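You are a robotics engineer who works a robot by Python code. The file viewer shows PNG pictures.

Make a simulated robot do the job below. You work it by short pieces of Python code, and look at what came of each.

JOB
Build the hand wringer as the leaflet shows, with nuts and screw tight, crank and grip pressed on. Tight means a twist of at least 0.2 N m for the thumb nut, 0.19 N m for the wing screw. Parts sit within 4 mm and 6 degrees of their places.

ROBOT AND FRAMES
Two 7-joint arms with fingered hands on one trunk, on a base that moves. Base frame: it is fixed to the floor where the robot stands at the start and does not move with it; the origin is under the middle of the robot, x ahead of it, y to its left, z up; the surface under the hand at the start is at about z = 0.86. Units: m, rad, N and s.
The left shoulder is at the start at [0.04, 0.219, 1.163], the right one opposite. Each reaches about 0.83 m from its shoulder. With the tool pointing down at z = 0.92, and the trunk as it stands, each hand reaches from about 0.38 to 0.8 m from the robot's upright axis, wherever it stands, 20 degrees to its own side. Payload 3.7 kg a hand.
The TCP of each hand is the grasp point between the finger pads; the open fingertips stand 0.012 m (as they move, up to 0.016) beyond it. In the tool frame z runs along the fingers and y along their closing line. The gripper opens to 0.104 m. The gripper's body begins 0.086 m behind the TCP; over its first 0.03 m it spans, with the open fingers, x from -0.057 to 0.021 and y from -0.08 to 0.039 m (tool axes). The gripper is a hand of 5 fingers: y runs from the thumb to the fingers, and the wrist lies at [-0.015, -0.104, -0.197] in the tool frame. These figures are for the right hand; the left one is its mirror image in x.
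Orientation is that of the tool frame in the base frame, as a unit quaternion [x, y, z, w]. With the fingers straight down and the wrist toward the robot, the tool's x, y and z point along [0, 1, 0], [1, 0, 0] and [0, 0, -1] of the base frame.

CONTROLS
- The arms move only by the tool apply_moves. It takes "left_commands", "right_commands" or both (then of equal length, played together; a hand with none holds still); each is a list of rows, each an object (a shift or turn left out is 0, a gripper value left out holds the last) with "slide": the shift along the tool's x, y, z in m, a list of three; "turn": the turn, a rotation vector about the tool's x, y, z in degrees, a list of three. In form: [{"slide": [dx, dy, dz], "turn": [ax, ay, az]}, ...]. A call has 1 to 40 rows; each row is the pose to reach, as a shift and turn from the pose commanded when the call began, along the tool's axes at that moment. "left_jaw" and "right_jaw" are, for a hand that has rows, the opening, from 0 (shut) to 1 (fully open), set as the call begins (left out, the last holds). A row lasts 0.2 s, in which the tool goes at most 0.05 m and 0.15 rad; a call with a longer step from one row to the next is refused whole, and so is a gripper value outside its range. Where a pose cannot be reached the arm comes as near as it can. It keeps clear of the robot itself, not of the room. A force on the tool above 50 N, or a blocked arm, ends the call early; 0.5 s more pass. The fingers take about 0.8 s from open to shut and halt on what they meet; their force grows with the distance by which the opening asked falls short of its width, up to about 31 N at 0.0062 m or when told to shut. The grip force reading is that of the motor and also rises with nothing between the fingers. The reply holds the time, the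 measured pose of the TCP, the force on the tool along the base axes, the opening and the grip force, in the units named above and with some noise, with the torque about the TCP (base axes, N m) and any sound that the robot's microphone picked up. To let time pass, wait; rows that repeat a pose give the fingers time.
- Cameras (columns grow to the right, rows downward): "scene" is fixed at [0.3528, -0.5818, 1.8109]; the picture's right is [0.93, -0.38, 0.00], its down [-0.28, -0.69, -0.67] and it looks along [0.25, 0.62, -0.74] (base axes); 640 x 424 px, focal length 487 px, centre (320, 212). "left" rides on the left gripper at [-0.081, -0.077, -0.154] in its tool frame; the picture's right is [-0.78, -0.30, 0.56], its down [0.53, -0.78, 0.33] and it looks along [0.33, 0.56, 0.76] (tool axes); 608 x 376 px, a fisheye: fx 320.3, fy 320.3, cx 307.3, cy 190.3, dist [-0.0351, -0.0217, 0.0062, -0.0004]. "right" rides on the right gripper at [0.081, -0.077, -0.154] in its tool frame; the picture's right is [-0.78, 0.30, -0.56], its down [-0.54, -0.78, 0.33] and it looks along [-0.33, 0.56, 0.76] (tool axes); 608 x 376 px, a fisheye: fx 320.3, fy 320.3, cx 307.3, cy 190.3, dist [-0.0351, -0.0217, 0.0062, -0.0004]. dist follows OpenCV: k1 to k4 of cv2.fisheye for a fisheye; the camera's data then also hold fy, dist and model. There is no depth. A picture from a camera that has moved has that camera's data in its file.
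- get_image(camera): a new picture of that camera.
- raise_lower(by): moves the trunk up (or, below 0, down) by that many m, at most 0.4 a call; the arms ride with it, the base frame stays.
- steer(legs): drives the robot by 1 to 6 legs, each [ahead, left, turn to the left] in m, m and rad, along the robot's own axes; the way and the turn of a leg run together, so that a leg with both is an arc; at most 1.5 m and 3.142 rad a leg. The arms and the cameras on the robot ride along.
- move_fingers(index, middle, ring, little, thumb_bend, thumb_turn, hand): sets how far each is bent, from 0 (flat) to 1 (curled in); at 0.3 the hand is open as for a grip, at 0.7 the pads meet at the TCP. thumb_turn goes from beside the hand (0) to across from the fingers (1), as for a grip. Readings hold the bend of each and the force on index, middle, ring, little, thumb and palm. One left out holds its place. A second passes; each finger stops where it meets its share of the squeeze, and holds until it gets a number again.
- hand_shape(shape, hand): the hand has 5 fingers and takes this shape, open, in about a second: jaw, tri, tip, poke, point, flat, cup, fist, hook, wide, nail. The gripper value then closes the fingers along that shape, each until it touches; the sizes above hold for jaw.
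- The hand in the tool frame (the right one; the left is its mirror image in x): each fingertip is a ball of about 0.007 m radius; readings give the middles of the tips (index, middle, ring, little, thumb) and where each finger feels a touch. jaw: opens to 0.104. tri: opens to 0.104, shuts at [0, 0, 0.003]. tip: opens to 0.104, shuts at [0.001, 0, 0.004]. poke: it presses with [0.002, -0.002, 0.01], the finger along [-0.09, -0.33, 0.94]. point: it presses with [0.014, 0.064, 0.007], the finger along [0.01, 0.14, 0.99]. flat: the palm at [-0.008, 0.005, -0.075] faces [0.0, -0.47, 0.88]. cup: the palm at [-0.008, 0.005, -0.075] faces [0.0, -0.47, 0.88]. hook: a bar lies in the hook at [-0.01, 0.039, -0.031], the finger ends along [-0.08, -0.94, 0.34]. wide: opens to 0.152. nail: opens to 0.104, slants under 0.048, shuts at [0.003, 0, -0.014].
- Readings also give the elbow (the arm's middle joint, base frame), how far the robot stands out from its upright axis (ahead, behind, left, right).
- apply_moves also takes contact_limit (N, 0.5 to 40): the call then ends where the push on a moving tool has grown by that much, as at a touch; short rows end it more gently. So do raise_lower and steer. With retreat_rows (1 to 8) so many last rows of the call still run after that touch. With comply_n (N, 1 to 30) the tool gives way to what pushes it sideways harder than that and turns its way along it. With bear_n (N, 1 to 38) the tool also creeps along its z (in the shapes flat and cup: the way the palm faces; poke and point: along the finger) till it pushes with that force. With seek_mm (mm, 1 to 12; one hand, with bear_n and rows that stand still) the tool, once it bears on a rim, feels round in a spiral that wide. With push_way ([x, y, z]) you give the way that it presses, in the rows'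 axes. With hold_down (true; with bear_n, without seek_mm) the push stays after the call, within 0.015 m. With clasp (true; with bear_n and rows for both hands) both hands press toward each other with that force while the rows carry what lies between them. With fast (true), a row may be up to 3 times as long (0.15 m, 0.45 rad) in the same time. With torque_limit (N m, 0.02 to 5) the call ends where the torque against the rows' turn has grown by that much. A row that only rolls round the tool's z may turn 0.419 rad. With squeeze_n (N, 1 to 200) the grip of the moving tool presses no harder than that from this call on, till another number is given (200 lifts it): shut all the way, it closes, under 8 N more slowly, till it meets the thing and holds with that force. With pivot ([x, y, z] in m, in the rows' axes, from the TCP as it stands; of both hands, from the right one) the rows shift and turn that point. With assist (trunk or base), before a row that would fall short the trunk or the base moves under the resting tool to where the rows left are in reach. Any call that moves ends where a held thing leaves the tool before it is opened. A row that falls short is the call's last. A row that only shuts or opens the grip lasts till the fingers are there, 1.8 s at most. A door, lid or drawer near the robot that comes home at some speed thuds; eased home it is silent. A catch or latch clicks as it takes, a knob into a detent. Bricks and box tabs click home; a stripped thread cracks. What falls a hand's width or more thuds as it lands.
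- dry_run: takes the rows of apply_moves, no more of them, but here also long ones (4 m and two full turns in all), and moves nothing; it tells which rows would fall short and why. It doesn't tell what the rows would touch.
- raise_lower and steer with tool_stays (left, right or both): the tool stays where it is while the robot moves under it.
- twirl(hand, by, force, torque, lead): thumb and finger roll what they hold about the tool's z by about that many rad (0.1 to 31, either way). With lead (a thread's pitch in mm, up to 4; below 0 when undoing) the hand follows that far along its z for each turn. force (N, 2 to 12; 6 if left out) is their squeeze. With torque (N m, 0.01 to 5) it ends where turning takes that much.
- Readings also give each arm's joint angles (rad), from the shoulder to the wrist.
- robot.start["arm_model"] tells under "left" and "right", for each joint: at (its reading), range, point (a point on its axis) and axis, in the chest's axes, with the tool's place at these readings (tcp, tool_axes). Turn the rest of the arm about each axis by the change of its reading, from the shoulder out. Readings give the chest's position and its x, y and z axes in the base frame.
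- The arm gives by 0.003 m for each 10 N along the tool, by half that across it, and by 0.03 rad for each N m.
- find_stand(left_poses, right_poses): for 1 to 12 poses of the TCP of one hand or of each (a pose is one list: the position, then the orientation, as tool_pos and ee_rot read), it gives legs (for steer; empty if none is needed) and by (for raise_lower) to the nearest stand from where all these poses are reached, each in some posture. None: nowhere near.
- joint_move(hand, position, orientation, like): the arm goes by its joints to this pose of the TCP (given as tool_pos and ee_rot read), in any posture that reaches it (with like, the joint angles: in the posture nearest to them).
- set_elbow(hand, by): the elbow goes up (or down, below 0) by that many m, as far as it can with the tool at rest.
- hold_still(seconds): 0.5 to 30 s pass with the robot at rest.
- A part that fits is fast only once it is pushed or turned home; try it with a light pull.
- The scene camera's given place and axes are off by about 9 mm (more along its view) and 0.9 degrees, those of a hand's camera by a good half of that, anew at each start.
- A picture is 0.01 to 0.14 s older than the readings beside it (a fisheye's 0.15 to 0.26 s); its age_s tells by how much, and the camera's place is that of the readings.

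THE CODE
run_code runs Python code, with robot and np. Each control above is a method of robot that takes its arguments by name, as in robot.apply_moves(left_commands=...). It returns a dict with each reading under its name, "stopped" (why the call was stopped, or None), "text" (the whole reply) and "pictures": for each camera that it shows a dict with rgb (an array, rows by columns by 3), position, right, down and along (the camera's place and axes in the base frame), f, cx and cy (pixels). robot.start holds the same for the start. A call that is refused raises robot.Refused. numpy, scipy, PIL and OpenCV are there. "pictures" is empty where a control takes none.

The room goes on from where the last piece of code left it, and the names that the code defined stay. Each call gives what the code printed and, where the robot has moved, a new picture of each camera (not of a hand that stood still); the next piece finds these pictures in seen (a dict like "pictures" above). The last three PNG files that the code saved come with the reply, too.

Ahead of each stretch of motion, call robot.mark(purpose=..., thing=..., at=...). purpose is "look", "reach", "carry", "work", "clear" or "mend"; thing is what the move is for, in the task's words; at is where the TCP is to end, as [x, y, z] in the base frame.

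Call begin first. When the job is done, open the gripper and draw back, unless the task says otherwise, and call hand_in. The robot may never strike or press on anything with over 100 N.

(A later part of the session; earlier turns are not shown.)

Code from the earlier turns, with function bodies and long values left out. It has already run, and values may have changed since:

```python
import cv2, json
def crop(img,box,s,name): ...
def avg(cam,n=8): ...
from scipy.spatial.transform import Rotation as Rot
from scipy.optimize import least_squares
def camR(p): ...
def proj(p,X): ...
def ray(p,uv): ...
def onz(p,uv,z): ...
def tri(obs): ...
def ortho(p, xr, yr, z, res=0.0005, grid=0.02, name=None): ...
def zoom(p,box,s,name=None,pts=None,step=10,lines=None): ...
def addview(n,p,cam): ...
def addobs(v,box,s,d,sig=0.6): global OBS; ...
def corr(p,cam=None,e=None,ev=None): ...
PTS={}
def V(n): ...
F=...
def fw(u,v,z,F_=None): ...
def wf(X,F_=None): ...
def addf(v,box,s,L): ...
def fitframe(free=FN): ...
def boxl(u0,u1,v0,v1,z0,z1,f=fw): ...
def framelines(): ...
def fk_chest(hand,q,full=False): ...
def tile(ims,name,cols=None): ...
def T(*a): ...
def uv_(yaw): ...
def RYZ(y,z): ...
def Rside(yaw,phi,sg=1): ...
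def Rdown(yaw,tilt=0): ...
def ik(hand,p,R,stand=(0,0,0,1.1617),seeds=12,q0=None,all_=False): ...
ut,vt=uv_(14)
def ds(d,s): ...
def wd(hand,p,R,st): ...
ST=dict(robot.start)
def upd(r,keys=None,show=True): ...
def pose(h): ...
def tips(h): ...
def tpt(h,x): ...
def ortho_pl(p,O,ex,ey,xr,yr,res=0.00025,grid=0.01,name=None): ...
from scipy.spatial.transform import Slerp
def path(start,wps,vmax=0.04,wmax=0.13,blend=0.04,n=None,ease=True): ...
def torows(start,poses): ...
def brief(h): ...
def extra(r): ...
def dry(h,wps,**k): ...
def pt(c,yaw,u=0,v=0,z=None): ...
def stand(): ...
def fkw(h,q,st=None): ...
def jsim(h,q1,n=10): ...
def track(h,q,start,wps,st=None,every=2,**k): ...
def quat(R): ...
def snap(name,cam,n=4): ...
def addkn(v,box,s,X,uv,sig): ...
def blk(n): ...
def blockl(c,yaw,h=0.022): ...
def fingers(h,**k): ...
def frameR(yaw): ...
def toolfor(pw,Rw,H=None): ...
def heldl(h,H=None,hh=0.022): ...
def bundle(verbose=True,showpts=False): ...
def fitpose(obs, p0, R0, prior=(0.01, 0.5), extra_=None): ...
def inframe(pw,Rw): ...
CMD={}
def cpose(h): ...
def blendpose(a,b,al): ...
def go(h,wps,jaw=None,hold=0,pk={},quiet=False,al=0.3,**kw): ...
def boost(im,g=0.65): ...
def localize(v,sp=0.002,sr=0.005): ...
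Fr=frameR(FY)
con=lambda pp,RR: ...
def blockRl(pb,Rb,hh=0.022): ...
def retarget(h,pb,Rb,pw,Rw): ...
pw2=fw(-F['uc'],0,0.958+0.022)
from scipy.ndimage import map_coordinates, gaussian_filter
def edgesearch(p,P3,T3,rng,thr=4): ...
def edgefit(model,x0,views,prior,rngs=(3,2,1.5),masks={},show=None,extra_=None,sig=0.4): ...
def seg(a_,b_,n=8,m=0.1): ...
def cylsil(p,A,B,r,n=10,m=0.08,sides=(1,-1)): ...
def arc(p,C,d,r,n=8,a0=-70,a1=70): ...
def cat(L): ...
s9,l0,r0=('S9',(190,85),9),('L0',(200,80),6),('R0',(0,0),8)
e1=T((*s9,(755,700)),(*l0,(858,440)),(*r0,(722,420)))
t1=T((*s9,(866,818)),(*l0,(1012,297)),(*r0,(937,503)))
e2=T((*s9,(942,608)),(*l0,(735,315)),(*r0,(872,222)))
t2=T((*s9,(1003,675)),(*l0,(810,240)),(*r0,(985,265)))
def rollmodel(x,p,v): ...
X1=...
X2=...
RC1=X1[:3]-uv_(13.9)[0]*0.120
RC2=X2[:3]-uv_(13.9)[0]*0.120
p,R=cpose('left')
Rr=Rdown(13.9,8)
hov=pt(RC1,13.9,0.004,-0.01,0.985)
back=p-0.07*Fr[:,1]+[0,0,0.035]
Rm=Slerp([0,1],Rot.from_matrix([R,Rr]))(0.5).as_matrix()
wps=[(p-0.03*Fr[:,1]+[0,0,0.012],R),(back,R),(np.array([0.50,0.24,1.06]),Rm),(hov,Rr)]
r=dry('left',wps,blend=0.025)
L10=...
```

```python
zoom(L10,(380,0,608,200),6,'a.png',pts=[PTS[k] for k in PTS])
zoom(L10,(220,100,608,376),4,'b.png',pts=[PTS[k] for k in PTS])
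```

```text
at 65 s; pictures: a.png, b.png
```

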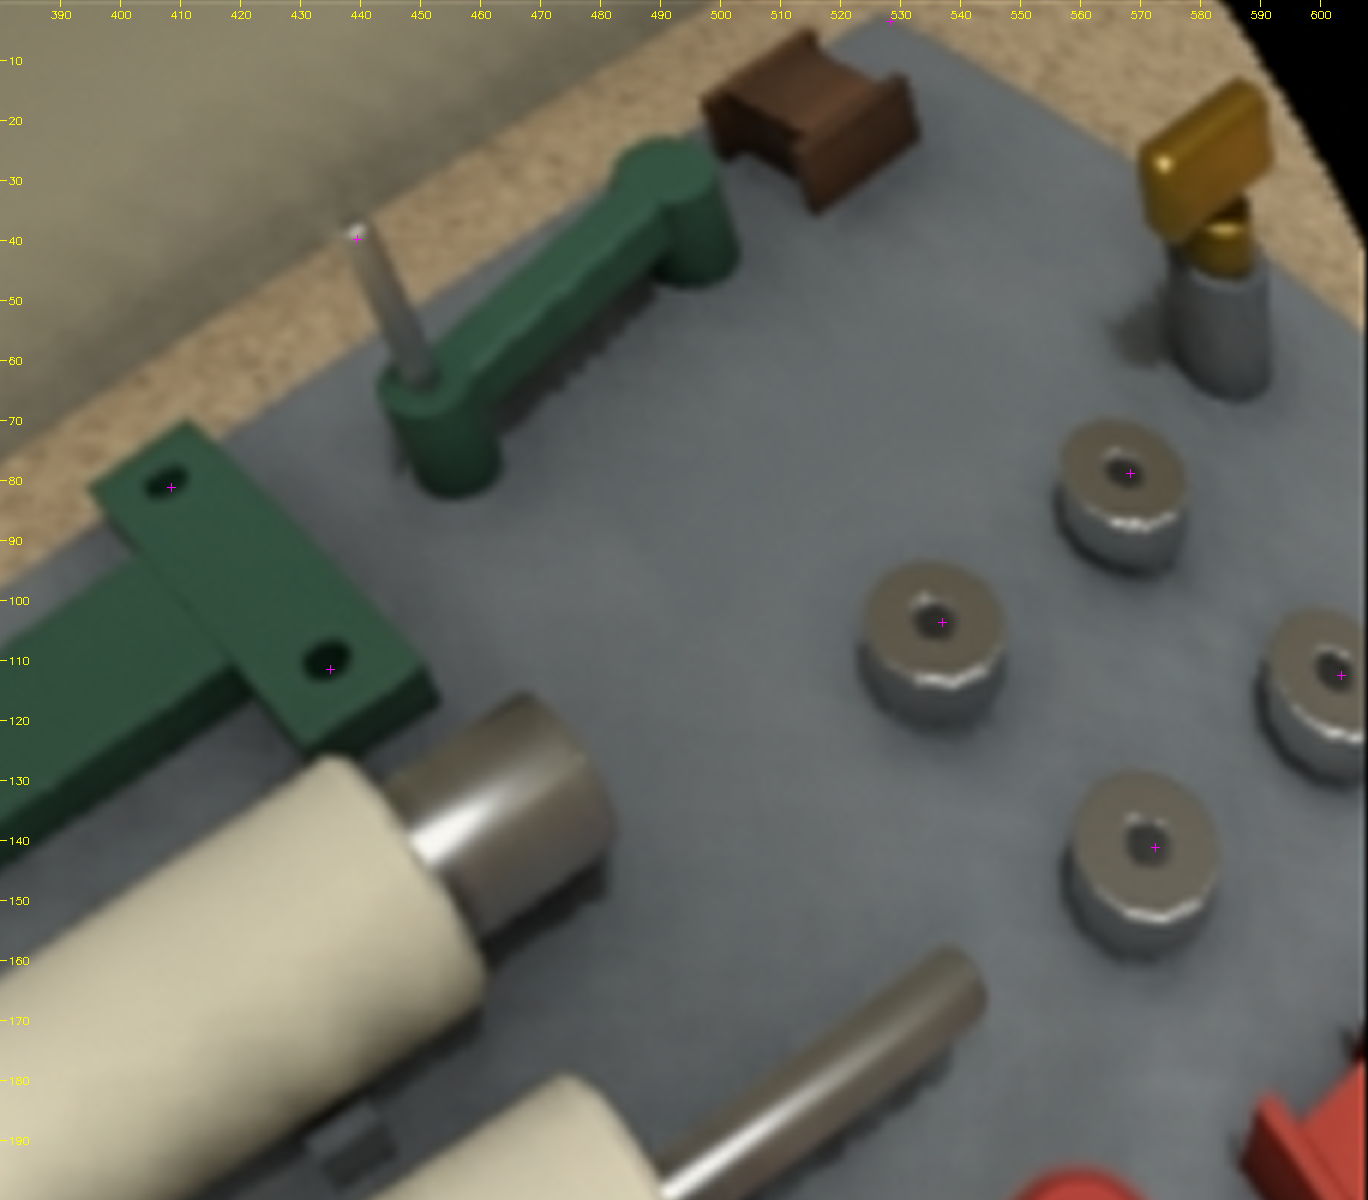

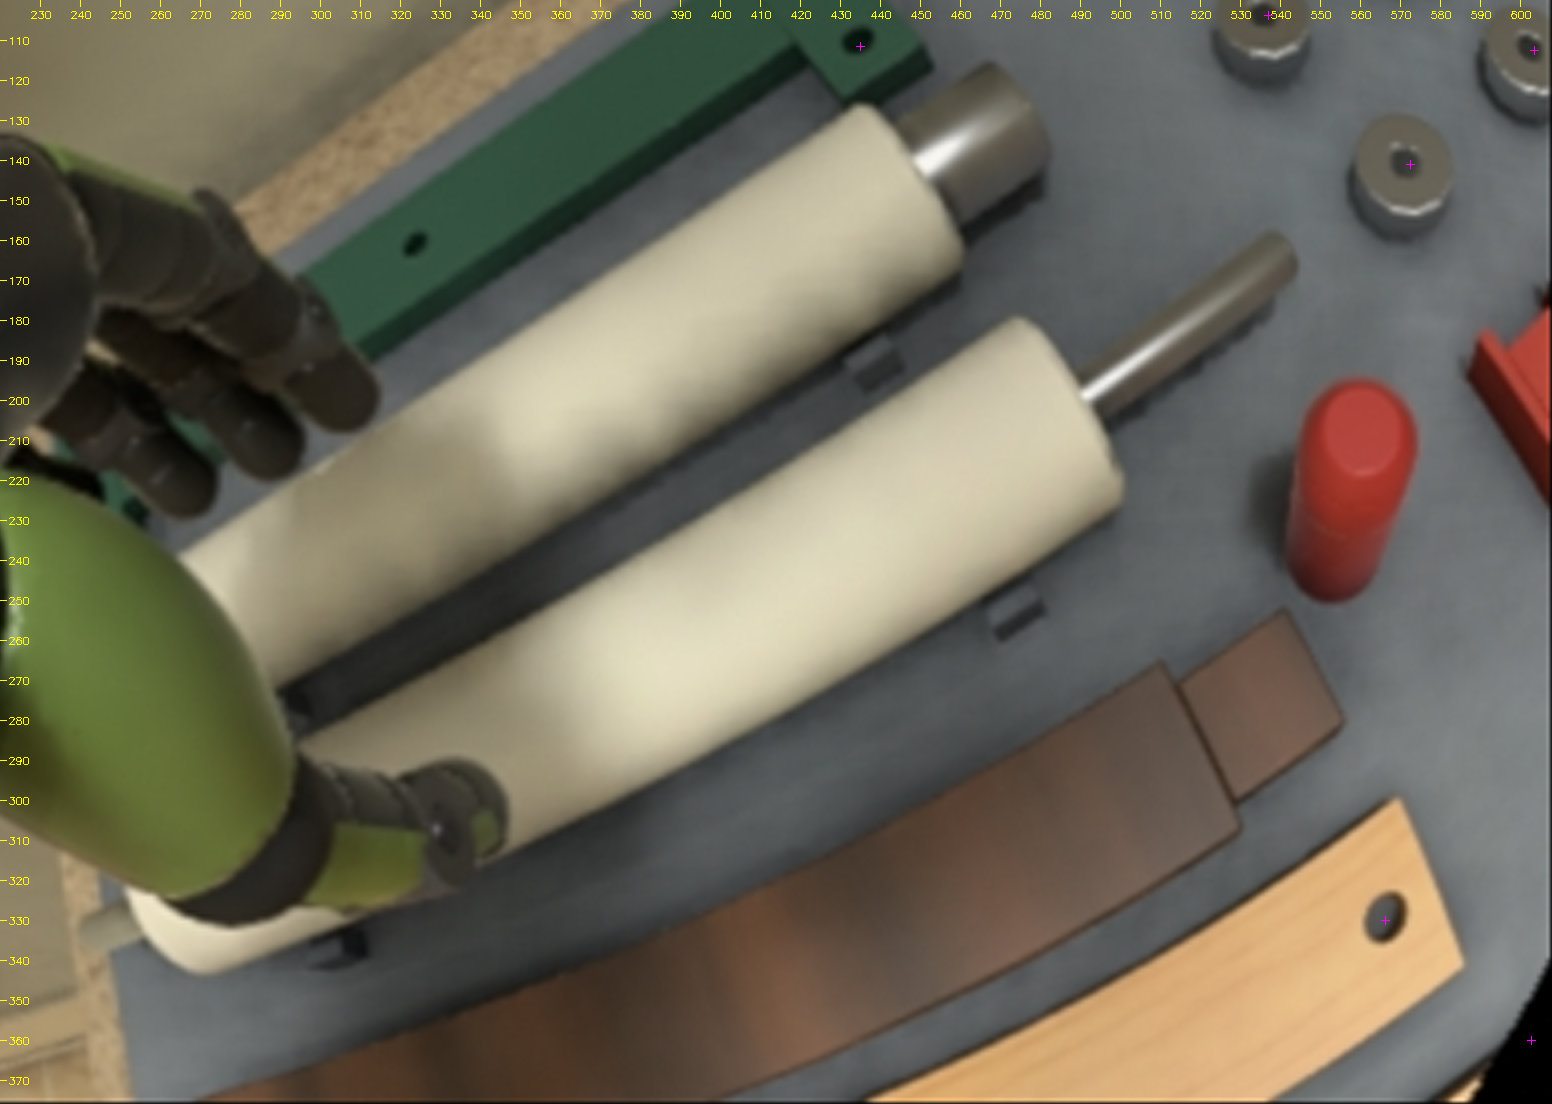

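```python
addobs('L10',(380,0),6,dict(tNR=(327,660),tFR=(166,482),nB=(935,621),nC=(1124,470),nA=(1147,844),nD=(1334,670),cpin=(356,234),matFR=(880,12)))
addobs('L10',(220,100),4,dict(b2hR=(1385,917),tC=(415,243)))
addobs('S0',(190,85),9,dict(tC=(949,326),tNL=(641,155),tFL=(799,92)))
addobs('L0',(200,80),6,dict(tNL=(157,797)))
bundle(showpts=True); FY=np.degrees(F['yaw']); Fr=frameR(FY); print()
def rollmodel2(x,p,v):
    u,_=uv_(np.degrees(x[3])); E=x[:3]; Lf=E-u*x[5]
    L=cylsil(p,Lf,E,x[4],24,0.03)+[arc(p,E,u,x[4],12,-55,55)]
    if v[0]=='S': L.append(arc(p,Lf,u,x[4],12))
    return cat(L)
mk={'L10':lambda q:q[:,0]>350}
X1=edgefit(rollmodel2,X1,['S9','L10','R0'],[.005]*3+[.03,.003,.02],masks=mk); print(X1,np.degrees(X1[3]))
X2=edgefit(rollmodel2,X2,['S9','L10','R0'],[.005]*3+[.03,.003,.02],masks=mk); print(X2,np.degrees(X2[3]))
stB=(*ds(.10,-.09),-20.0)
def leg_to(x,y,hd):
    x0,y0,h0=ST['robot x, y, heading']; dh=np.radians(hd)-h0
    d=Rot.from_euler('z',-h0).as_matrix()@np.array([x-x0,y-y0,0])
    # a leg is an arc: undo the chord's turn
    k=1.0 if abs(dh)<1e-6 else (dh/2)/np.sin(dh/2)
    d=Rot.from_euler('z',-dh/2).as_matrix()@d*k
    return [float(d[0]),float(d[1]),float(dh)]
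print(stB,leg_to(*stB))
robot.mark(purpose='reach',thing='lower roller',at=[float(x) for x in RC1])
r=upd(robot.steer(legs=[leg_to(*stB)],tool_stays='left')); extra(r); CMD.clear()
print(ST['robot x, y, heading'],ST['chest position'],ST['stands out']); brief('left'); brief('right')
L11=snap('L11','left'); R15=snap('R15','right')
zoom(L11,(380,0,608,200),4,'a.png',pts=[PTS[k] for k in PTS])
zoom(R15,(100,0,400,300),4,'b.png',lines=framelines())
```

```text
scene [-6.3456 -3.3457 26.4912] [-0.4535  1.4719 -0.1785]
left [-1.7507 -1.5397 -6.8972] [-0.0517 -0.2402  0.0079]
right [-1.1545  4.5653 -0.7395] [-0.0532  0.1981  0.1531]
rms 0.5385824821207921 [('L4', '-uc+t,vs,zt', array([-3.2,  1.4])), ('R5', 'uc,-vst,zt', array([-1.1, -1.6])), ('R5', 'uc+t,-vk,zk', array([-1.7,  0.3])), ('R5', 'uc-t,-vk,zk', array([ 0.9, -2. ])), ('R5', 'Lb,Wb,zb', array([ 2. , -0.1])), ('R5', 'uc+t,vs,zs', array([2.2, 0.7])), ('L6', '-uc+t,vs,zt', array([ 0.1, -1.6])), ('R0', '-uc,-vst,zst', array([-0.3, -2.2])), ('R0', '-Lb,-Wb,zb', array([ 1.6, -0.4]))]
{'cx': 625.3, 'cy': -104.6, 'yaw': 19.0, 'zb': 882.8, 'Lb': 163.4, 'Wb': 88.4, 'uc': 139.8, 't': 11.8, 'vs': 16.0, 'vo': 48.2, 'zt': 1094.8, 'zs': 959.9, 'zk': 984.3, 'vk': 87.1, 'zst': 1121.0, 'vst': 32.6, 'zp': 999.0, 'vp': 72.0}
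EV {'R6': ([0.2, -0.1, -0.1], [-0.01, 0.01, -0.03]), 'L4': ([-0.4, 0.5, 0.5], [-0.07, -0.04, -0.03]), 'L6': ([0.1, -0.9, -0.2], [-0.06, -0.0, -0.16]), 'L10': ([-0.1, -0.1, -0.1], [-0.01, 0.09, -0.03])}
matNR [490.3  85.9 866.7]; matFR [904.7 188.1 866.8]; b1hR [460.8 319.3 878.4]; b1FR [482.5 312.4 878. ]; tNR [768.3 400.  880.2]; tFR [832.5 415.4 880.2]; nA [667.1 282.6 883.4]; nB [720.6 295.6 883.4]; nC [733.8 242.3 883.4]; cpin [813.4 358.5 930. ]; b2hR [521.  343.4 878.4]; nD [680.2 229.3 883.4]; B1NL [462.7 249.5 890.5]; B1FL [504.3 259.9 890.7]; B1FR [512.2 227.2 891.4]; B1NR [470.5 217.5 890. ]; B1NRb [471.8 218.3 868.2]; B2NL [479.3 181.5 890.3]; B2FL [520.9 192.2 890.8]; B2FR [528.7 159.5 890.8]; B2NR [487.6 149.4 890. ]; B2NRb [488.2 150.  868.3]; b1hL [394.6 593.  877.2]; matNL [359.9 618.4 865.7]; tC [766.7 543.  881.5]; tNL [701.7 671.7 880.5]; 
n {'S9': 71, 'L10': 38, 'R0': 56} med res px 0.2
[0.6417 0.3824 0.8912 0.2407 0.022  0.2412] 13.791442364003958
n {'S9': 70, 'L10': 35, 'R0': 38} med res px 0.26
[0.7091 0.3992 0.8918 0.24   0.0218 0.2403] 13.753635956610783
(np.float64(0.11880254323156975), np.float64(-0.06313442580487291), -20.0) [0.12736639132377933, -0.042957232805574425, -0.3500658503988659]
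[0.1157, -0.0619, -0.355] [0.1187, -0.0638, 1.1626] [0.537, 0.345, 0.756, 0.592]
left t 69.7 p [0.6069, 0.4888, 0.9863] F [-0.7, 1.2, -0.7] M [-0.06, -0.02, 0.0] w 0.0587 ff [0.0, 0.1, 0.0, 0.0, 0.1, 0.0] q [-0.321, 0.862, 1.239, 1.745, 0.888, -1.534, -0.084]
right t 69.7 p [0.4666, -0.5833, 1.0915] F [-0.5, 1.6, -1.0] M [0.0, -0.02, -0.02] w 0.0569 ff [0.0, 0.0, 0.1, 0.0, 0.0, 0.0] q [2.128, 1.459, -2.138, 1.56, -0.295, 1.005, 0.422]
at 70 s; pictures: scene, right, a.png, b.png
```

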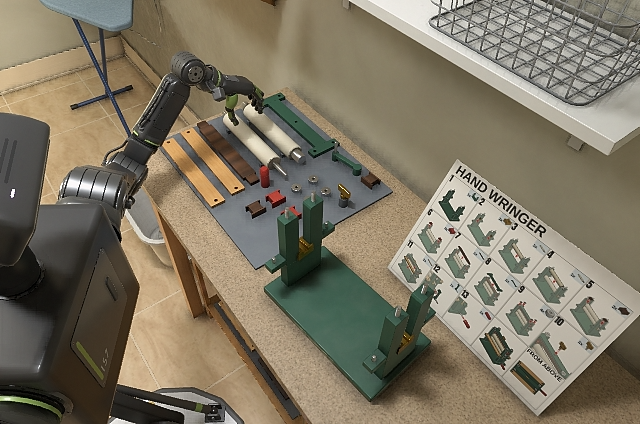

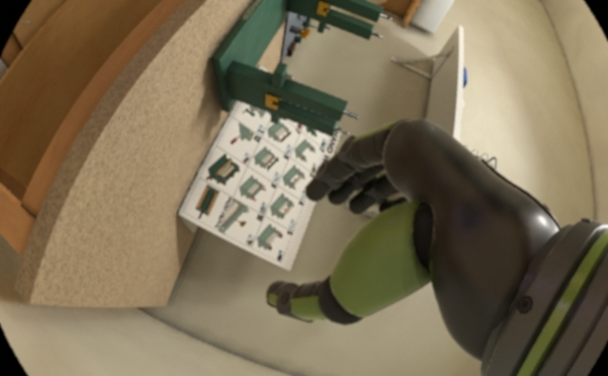

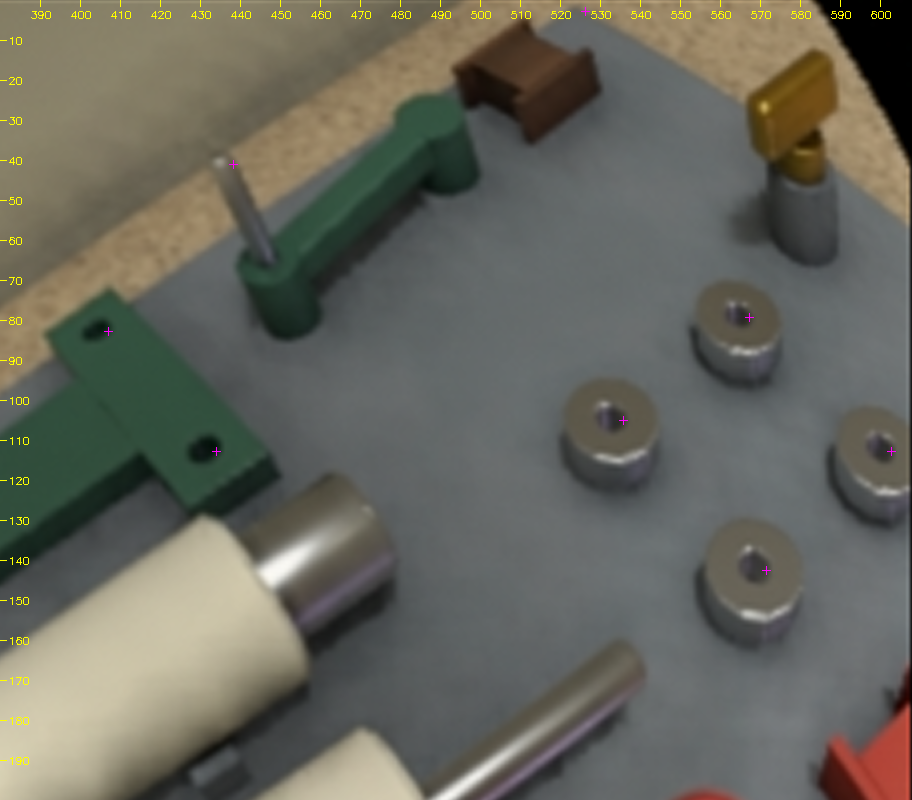

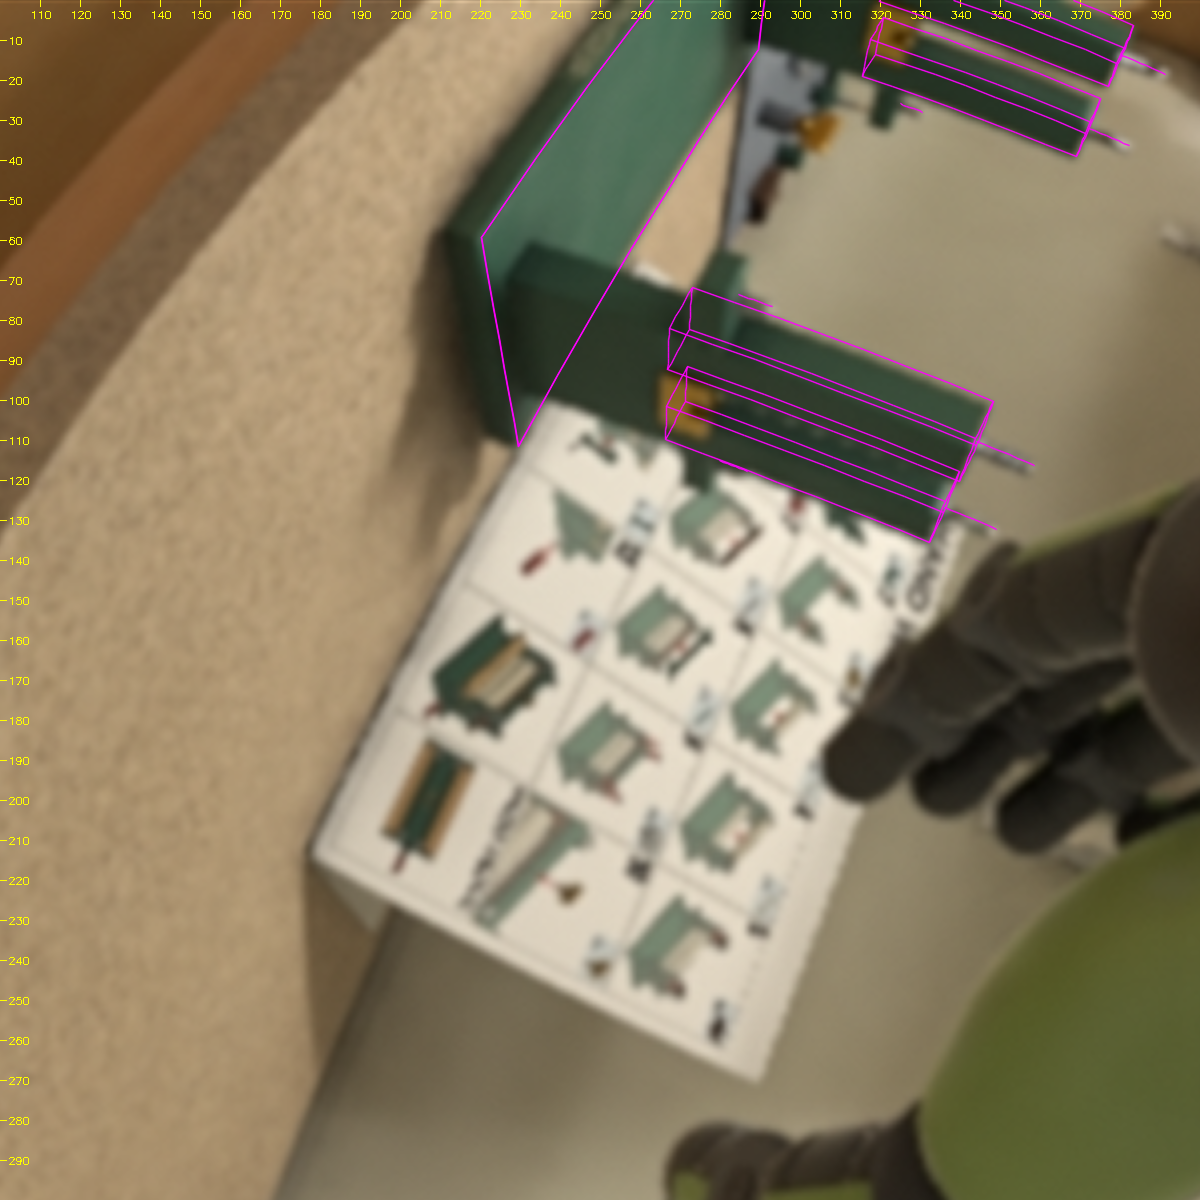

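```python
print(ST['left_elbow'],np.array(ST['left_elbow'])@vt)
RC1=X1[:3]-uv_(13.8)[0]*0.1205; RC1[2]=0.8905; RC2=X2[:3]-uv_(13.8)[0]*0.120; RC2[2]=0.8905
Rr=Rdown(13.8,6); g=pt(RC1,13.8,0.010,0)+Rr@[0,0,-0.002]
Rf=Rdown(FY,12)
wps=[(g,Rr),(g+[0,0,0.12],Rr),(np.array([0.60,0.33,1.16]),Rr),(fw(0.01,0,1.16),Rf),(fw(0.01,0,0.98),Rf)]
r=dry('left',wps)
q=track('left',np.array(ST['left_joint angles']),pose('left'),wps,every=3)
```

```text
[0.2685, 0.3843, 0.9795] 0.35349498698405735
28 rows
left hand would fall short: row 22, 23, 24, 25, 26, 27, 28 (row 22: joint 2, 6 at its end (1 is at the shoulder); short by 0.021 m and 0.017 rad; another posture of the arm reaches the last pose; with assist the robot looks for a place from which the rows are in reach)
left fingertips at the last pose, as now bent (base frame): [[0.664, -0.109, 0.982], [0.659, -0.093, 0.982], [0.653, -0.078, 0.986], [0.647, -0.063, 0.998], [0.594, -0.126, 0.967]]
0 0.0 0.53 [-0.32  0.83  1.2   1.72  0.87 -1.48 -0.1 ] el [0.26 0.38 0.97] p [0.609 0.489 0.963]
3 0.0 0.56 [-0.31  0.82  1.15  1.68  0.85 -1.44 -0.1 ] el [0.26 0.37 0.97] p [0.615 0.49  0.941]
6 0.0 0.32 [-0.28  1.    1.21  1.8   0.91 -1.69  0.08] el [0.29 0.4  1.01] p [0.612 0.455 1.044]
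9 0.0 0.11 [-0.22  1.21  1.15  1.99  1.04 -1.89  0.41] el [0.32 0.42 1.07] p [0.604 0.368 1.125]
12 0.0 0.12 [-0.23  1.47  1.02  2.14  1.21 -1.88  0.87] el [0.35 0.42 1.15] p [0.604 0.263 1.16 ]
15 0.0 0.28 [-0.4   1.87  0.97  2.23  1.33 -1.73  1.39] el [0.38 0.39 1.26] p [0.612 0.145 1.16 ]
18 0.0 0.25 [-0.59  2.31  1.04  2.13  1.43 -1.65  1.75] el [0.43 0.29 1.35] p [0.62  0.026 1.16 ]
21 1.29 0.0 [-1.09  2.57  1.57  1.92  1.22 -1.95  1.83] el [0.51 0.19 1.29] p [ 0.627 -0.09   1.158]
22 2.57 0.0 [-1.15  2.57  1.57  1.95  1.17 -1.9   1.87] el [0.52 0.18 1.28] p [ 0.628 -0.111  1.139]
23 2.63 0.0 [-1.15  2.57  1.47  1.98  1.16 -1.83  1.94] el [0.52 0.18 1.28] p [ 0.629 -0.114  1.103]
24 2.77 0.0 [-1.15  2.57  1.35  2.02  1.13 -1.74  2.03] el [0.52 0.18 1.27] p [ 0.629 -0.114  1.063]
25 3.22 0.0 [-1.15  2.57  1.23  2.06  1.1  -1.65  2.11] el [0.52 0.18 1.27] p [ 0.629 -0.114  1.024]
26 3.74 0.0 [-1.15  2.57  1.15  2.08  1.06 -1.57  2.16] el [0.52 0.19 1.27] p [ 0.629 -0.114  0.994]
27 4.04 0.0 [-1.15  2.57  1.1   2.08  1.04 -1.53  2.19] el [0.52 0.19 1.27] p [ 0.629 -0.114  0.98 ]
at 70 s; pictures: scene
```

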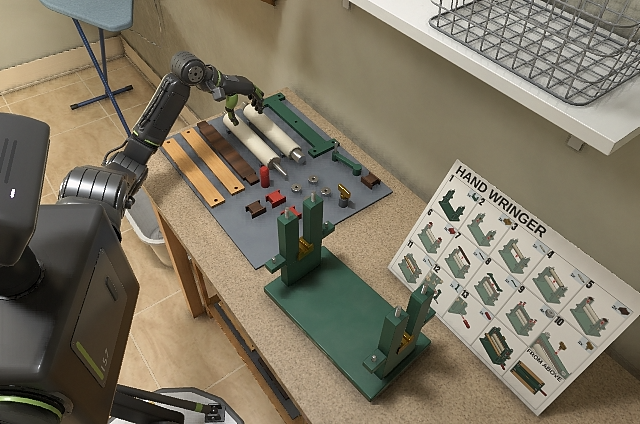

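```python
def dry2(h,wps,st=None,**k):
    st=st or cpose(h); rows=torows(st,path(st,wps,**k))
    if len(rows)>40: return 'too long %d'%len(rows)
    return robot.dry_run(**{h+'_commands':rows})['text'].split('\n')[0][:230]
for tm,tf,xm in[(25,20,.62),(35,25,.62),(35,20,.66),(45,30,.66)]:
    wps=[(g,Rr),(g+[0,0,0.08],Rdown(13.8,12)),(np.array([xm,0.28,1.14]),Rdown(16,tm)),(fw(0.01,0,1.16),Rdown(FY,tm)),(fw(0.01,0,0.98),Rdown(FY,tf))]
    print(tm,tf,xm,dry2('left',wps))
q=track('left',np.array(ST['left_joint angles']),pose('left'),[(g,Rr),(g+[0,0,0.08],Rdown(13.8,12)),(np.array([.66,0.28,1.14]),Rdown(16,35)),(fw(0.01,0,1.16),Rdown(FY,35)),(fw(0.01,0,0.98),Rdown(FY,20))],every=3)
```

```text
25 20 0.62 left hand would fall short: row 21, 22, 23, 24, 25, 26, 27 (row 21: joint 2, 6 at its end (1 is at the shoulder); short by 0.038 m and 0.0 rad; another posture of the arm reaches the last pose; with assist the robot looks for a pl
35 25 0.62 left hand would fall short: row 13, 14, 15, 16, 17, 18, 19, 20, 21, 22, 23, 24, 25, 26, 27 (row 13: joint 4 at its end (1 is at the shoulder); short by 0.039 m and 0.0 rad; another posture of the arm reaches the last pose; with as
35 20 0.66 every row is in reach
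45 30 0.66 left hand would fall short: row 13, 14, 15, 16, 17, 18, 19, 20, 21 (row 13: joint 4 at its end (1 is at the shoulder); short by 0.009 m and 0.0 rad; another posture of the arm reaches the last pose; with assist the robot looks for
0 0.0 0.53 [-0.32  0.83  1.2   1.72  0.87 -1.48 -0.1 ] el [0.26 0.38 0.97] p [0.609 0.489 0.963]
3 0.0 0.61 [-0.31  0.77  1.17  1.72  0.84 -1.39 -0.12] el [0.26 0.37 0.96] p [0.615 0.489 0.941]
6 0.0 0.49 [-0.25  0.8   1.14  2.02  0.78 -1.48  0.12] el [0.27 0.37 0.96] p [0.63  0.422 1.027]
9 0.0 0.24 [-0.13  0.92  0.93  2.27  0.62 -1.55  0.46] el [0.31 0.38 0.98] p [0.649 0.33  1.1  ]
12 0.0 0.08 [ 0.07  1.27  0.47  2.43  0.52 -1.69  1.  ] el [0.36 0.4  1.08] p [0.656 0.225 1.143]
15 0.0 0.07 [-0.4   2.14  0.64  2.44  0.83 -1.65  1.9 ] el [0.4  0.34 1.32] p [0.646 0.107 1.149]
18 0.0 0.0 [-0.7   2.57  0.98  2.26  1.05 -1.81  2.13] el [0.46 0.21 1.37] p [ 0.637 -0.012  1.155]
19 0.8 0.0 [-0.97  2.57  1.3   2.18  0.94 -2.01  2.  ] el [0.5  0.19 1.32] p [ 0.634 -0.052  1.157]
20 3.03 0.0 [-1.08  2.57  1.43  2.15  0.87 -2.01  1.93] el [0.51 0.19 1.29] p [ 0.63  -0.09   1.157]
21 4.29 0.0 [-1.15  2.57  1.46  2.16  0.84 -1.99  1.94] el [0.52 0.18 1.28] p [ 0.629 -0.111  1.14 ]
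22 4.42 0.0 [-1.15  2.57  1.38  2.16  0.88 -1.91  2.02] el [0.52 0.18 1.27] p [ 0.629 -0.114  1.103]
23 4.49 0.0 [-1.15  2.57  1.28  2.16  0.91 -1.82  2.11] el [0.52 0.18 1.27] p [ 0.629 -0.114  1.064]
24 4.72 0.0 [-1.15  2.57  1.18  2.16  0.92 -1.72  2.18] el [0.52 0.19 1.27] p [ 0.629 -0.114  1.024]
25 5.0 0.0 [-1.15  2.57  1.11  2.15  0.92 -1.63  2.22] el [0.52 0.19 1.27] p [ 0.629 -0.114  0.994]
26 5.17 0.0 [-1.15  2.57  1.07  2.15  0.92 -1.58  2.24] el [0.52 0.19 1.27] p [ 0.629 -0.114  0.98 ]
at 70 s; pictures: scene
```

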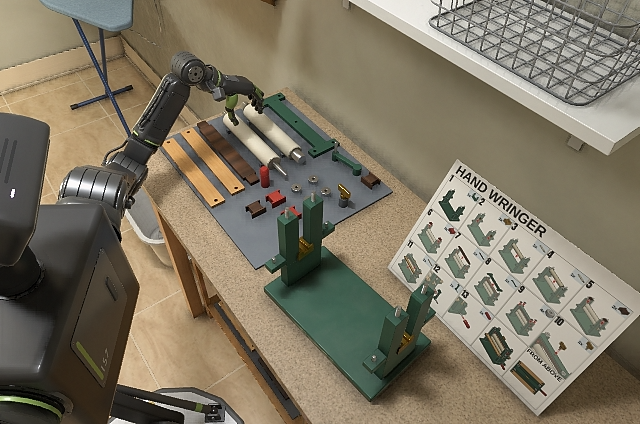

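```python
for tm,tf,xm in[(20,15,.72),(25,20,.72),(30,20,.76),(15,15,.76)]:
    wps=[(g,Rr),(g+[0,0,0.08],Rdown(13.8,10)),(np.array([xm,0.25,1.14]),Rdown(16,tm)),(fw(0.01,0,1.16),Rdown(FY,tm)),(fw(0.01,0,0.98),Rdown(FY,tf))]
    print(tm,tf,xm,dry2('left',wps))
q=track('left',np.array(ST['left_joint angles']),pose('left'),[(g,Rr),(g+[0,0,0.08],Rdown(13.8,10)),(np.array([.74,0.25,1.14]),Rdown(16,25)),(fw(0.01,0,1.16),Rdown(FY,25)),(fw(0.01,0,0.98),Rdown(FY,15))],every=2)
```

```text
20 15 0.72 every row is in reach
25 20 0.72 every row is in reach
30 20 0.76 every row is in reach
15 15 0.76 every row is in reach
0 0.0 0.53 [-0.32  0.83  1.2   1.72  0.87 -1.48 -0.1 ] el [0.26 0.38 0.97] p [0.609 0.489 0.963]
2 0.0 0.63 [-0.31  0.76  1.12  1.67  0.83 -1.38 -0.13] el [0.26 0.36 0.96] p [0.615 0.49  0.913]
4 0.0 0.55 [-0.29  0.82  1.17  1.76  0.85 -1.46 -0.06] el [0.27 0.37 0.97] p [0.621 0.479 0.973]
6 0.0 0.51 [-0.23  0.89  1.05  1.9   0.79 -1.5   0.15] el [0.29 0.38 0.98] p [0.649 0.425 1.018]
8 0.0 0.49 [-0.13  1.01  0.86  2.    0.73 -1.52  0.4 ] el [0.32 0.39 1.01] p [0.68  0.365 1.059]
10 0.0 0.48 [-0.    1.23  0.59  2.03  0.71 -1.5   0.69] el [0.35 0.4  1.07] p [0.711 0.306 1.101]
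12 0.0 0.48 [-0.11  1.67  0.41  2.04  0.82 -1.32  1.16] el [0.36 0.41 1.2 ] p [0.733 0.244 1.137]
14 0.0 0.38 [-0.29  1.96  0.51  2.13  0.91 -1.36  1.5 ] el [0.38 0.38 1.28] p [0.715 0.17  1.144]
16 0.0 0.34 [-0.43  2.22  0.65  2.17  1.02 -1.43  1.76] el [0.41 0.32 1.34] p [0.692 0.095 1.149]
18 0.0 0.09 [-0.54  2.48  0.79  2.14  1.17 -1.51  1.95] el [0.43 0.25 1.38] p [0.669 0.019 1.153]
20 0.0 0.0 [-0.97  2.57  1.34  2.04  1.08 -1.93  1.92] el [0.5  0.19 1.32] p [ 0.646 -0.056  1.157]
21 2.2 0.0 [-1.14  2.57  1.54  2.05  0.98 -2.01  1.86] el [0.52 0.19 1.28] p [ 0.635 -0.092  1.157]
22 3.49 0.0 [-1.15  2.57  1.52  2.07  0.99 -1.95  1.91] el [0.52 0.18 1.28] p [ 0.629 -0.111  1.139]
23 3.54 0.0 [-1.15  2.57  1.43  2.08  1.01 -1.87  2.  ] el [0.52 0.18 1.27] p [ 0.629 -0.114  1.102]
24 3.61 0.0 [-1.15  2.57  1.32  2.1   1.02 -1.78  2.07] el [0.52 0.18 1.27] p [ 0.629 -0.114  1.063]
25 3.89 0.0 [-1.15  2.57  1.21  2.11  1.01 -1.68  2.14] el [0.52 0.18 1.27] p [ 0.629 -0.114  1.023]
26 4.24 0.0 [-1.15  2.57  1.13  2.11  1.   -1.59  2.19] el [0.52 0.19 1.27] p [ 0.629 -0.114  0.994]
27 4.45 0.0 [-1.15  2.57  1.09  2.11  1.   -1.55  2.21] el [0.52 0.19 1.27] p [ 0.629 -0.114  0.98 ]
at 70 s; pictures: scene
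```

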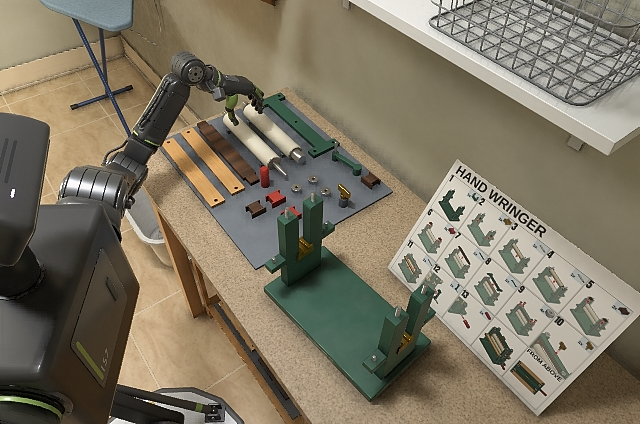

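```python
X1b=edgefit(rollmodel2,X1,['L11'],[.004,.004,.0007,.005,.0003,.001],masks={'L11':lambda q:q[:,0]>350},rngs=(4,2.5,1.5)); print(X1b-X1)
OFF=(X1b-X1)[:3]*0.7; OFF[2]=0
g=pt(RC1+OFF,13.8,0.010,0)+Rr@[0,0,-0.002]
robot.mark(purpose='reach',thing='lower roller',at=[float(x) for x in g])
go('left',[(g+[0,0,0.04],Rr),(g,Rr)],jaw=0.56,pk=dict(vmax=0.022))
go('left',[(g,Rr)],jaw=0.0)
print(ST['left_fingertips'],ST['left_gripper_force'],ST['left_elbow'])
```

```text
n {'L11': 36} med res px 0.08
[0.0012 0.0031 0.0001 0.0004 0.0003 0.    ]
  >> left_touch: [-, [0.0113, 0.0533, -0.0025], -, -, -] | left joints allow a turn about the tool's z of: [1.745, -3.316]
left t 71.3 p [0.6146, 0.4911, 0.8964] F [-2.6, 0.1, 6.8] M [0.18, -0.35, 0.06] w 0.0587 ff [0.0, 6.6, 0.1, 0.0, 0.0, 0.0] q [-0.311, 0.728, 1.11, 1.667, 0.813, -1.328, -0.15]
  err mm [-1.4 -0.7  3.9] deg [ 0.54 -1.12  0.29]
  >> left_touch: [-, [0.0103, 0.0462, -0.0016], -, -, [-0.0002, -0.0244, 0.0039]] | left joints allow a turn about the tool's z of: [1.571, -3.142]
left t 72.0 p [0.6152, 0.4915, 0.8953] F [-4.7, -1.7, 8.8] M [0.23, -0.39, 0.03] w 0.0467 ff [0.0, 8.8, 0.1, 0.0, 0.9, 0.0] q [-0.307, 0.742, 1.1, 1.646, 0.817, -1.335, -0.154]
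  err mm [-0.8 -0.3  2.8] deg [ 0.3  -0.33 -0.12]
[[-0.0064, 0.0303, 0.004], [0.0117, 0.0274, 0.0037], [0.0276, 0.0304, 0.0], [0.0434, 0.0305, -0.012], [-0.0003, -0.0321, 0.0028]] 0.1 [0.2559, 0.3603, 0.9488]
at 72 s; pictures: scene, left
```

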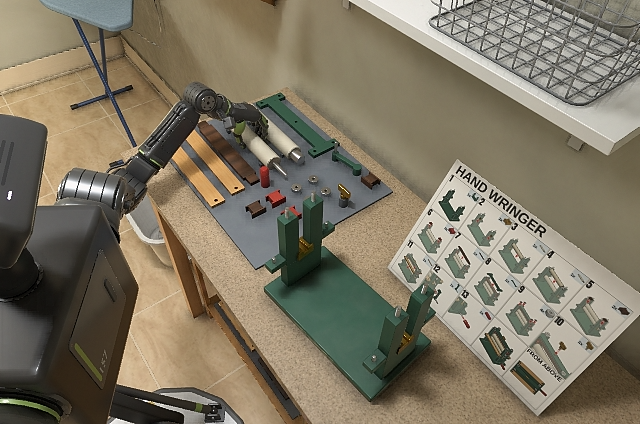

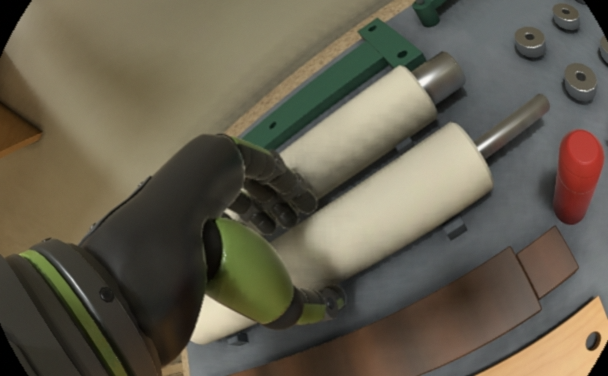

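```python
p,R=pose('left')
go('left',[(p+[0,0,0.0015],Rr)],jaw=0.0,hold=3)
print(ST['left_fingertips'],ST['left_gripper_force'])
L12=snap('L12','left')
zoom(L12,(180,80,560,376),3.5,'a.png',pts=tips('left'))
```

```text
>> left_mean force: [-1.69, -0.42, 3.98] | left_touch: [[-0.0065, 0.0189, 0.0033], [0.0121, 0.0194, 0.0033], [0.0279, 0.0178, 0.0005], [0.0431, 0.0149, -0.0105], [0.0005, -0.0261, 0.0028]] | right_mean force: [0.03, 0.51, 0.03] | left joints allow a turn about the tool's z of: [1.571, -3.142]
left t 73.3 p [0.6167, 0.4904, 0.8945] F [-1.0, -0.6, 4.5] M [0.09, -0.04, -0.24] w 0.0299 ff [15.5, 12.2, 5.1, 1.0, 32.3, 0.0] q [-0.307, 0.756, 1.094, 1.635, 0.824, -1.353, -0.154]
  err mm [ 1.5 -1.1 -2.3] deg [-0.08  1.01 -0.7 ]
[[-0.0059, 0.0232, 0.0038], [0.0121, 0.0232, 0.0036], [0.0276, 0.0224, 0.0004], [0.0423, 0.019, -0.0121], [-0.0001, -0.0302, 0.0029]] 31.6
at 73 s; pictures: scene, left, a.png
```

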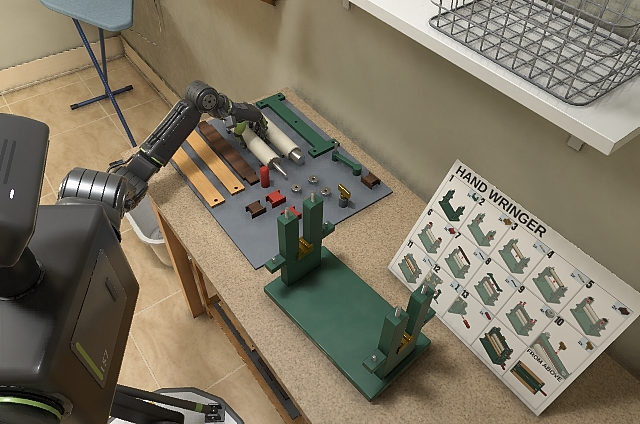

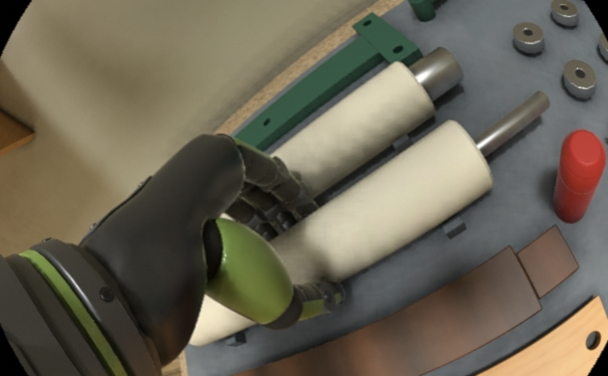

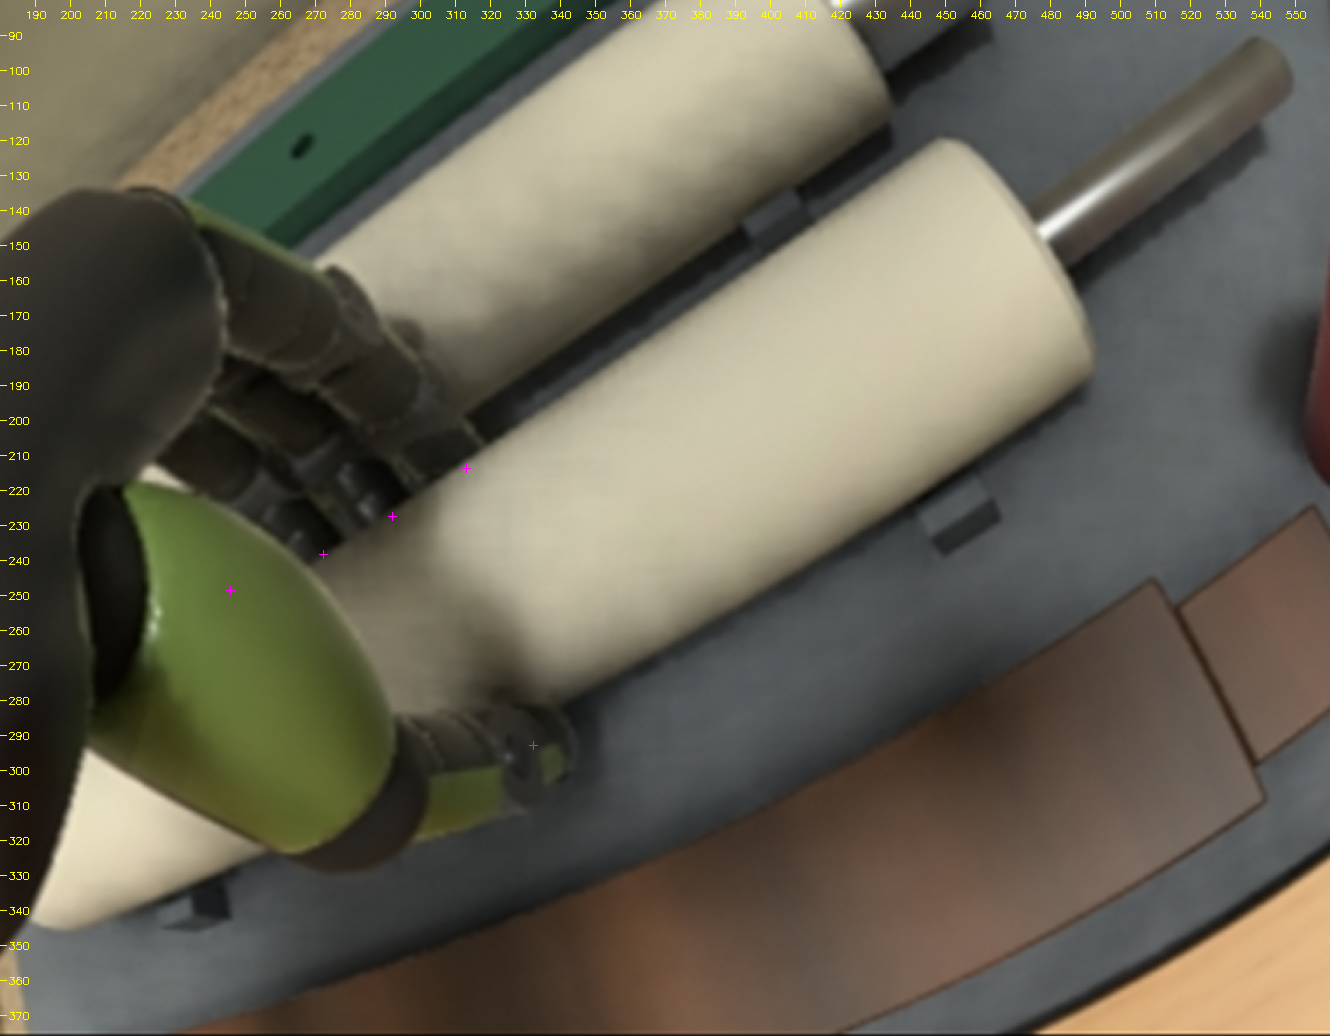

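```python
p,R=cpose('left')
robot.mark(purpose='carry',thing='lower roller',at=[float(x) for x in fw(0.01,0,0.985)])
wps=[(p+[0,0,0.09],Rdown(13.8,8)),(np.array([.73,0.27,1.14]),Rdown(16,22)),(fw(-0.05,0.025,1.165),Rdown(FY,22)),(fw(0.01,0.003,1.155),Rdown(FY,20))]
d=dry2('left',wps+[(fw(0.01,0,0.985),Rdown(FY,15))]); print(d)
if 'every' in d:
    go('left',wps,pk=dict(vmax=0.036)); print(ST['left_elbow'],ST['chest position'])
    L13=snap('L13','left'); S14=snap('S14','scene'); R16=snap('R16','right')
    zoom(L13,(150,0,608,376),3,'a.png',lines=framelines())
    zoom(S14,(250,150,470,400),5,'b.png')
    zoom(R16,(250,0,430,160),6,'c.png')
```

```text
every row is in reach
  >> left_touch: [[-0.0062, 0.0191, 0.0047], [0.0111, 0.0178, 0.0033], [0.0275, 0.0178, 0.0014], -, [0.0001, -0.0256, 0.0026]] | left joints allow a turn about the tool's z of: [4.363, -1.571]
left t 79.2 p [0.6344, -0.1099, 1.1553] F [-1.2, 0.7, -6.9] M [-0.03, -0.02, 0.01] w 0.0283 ff [15.9, 9.7, 4.3, 0.1, 32.4, 0.0] q [2.204, 0.415, -1.812, 1.881, 1.239, -1.873, 1.962]
  err mm [3.  3.2 0.3] deg [-0.6   0.6  -0.24]
[0.4952, 0.1439, 1.3355] [0.1185, -0.065, 1.1625]
at 79 s; pictures: scene, left, a.png, b.png, c.png
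```

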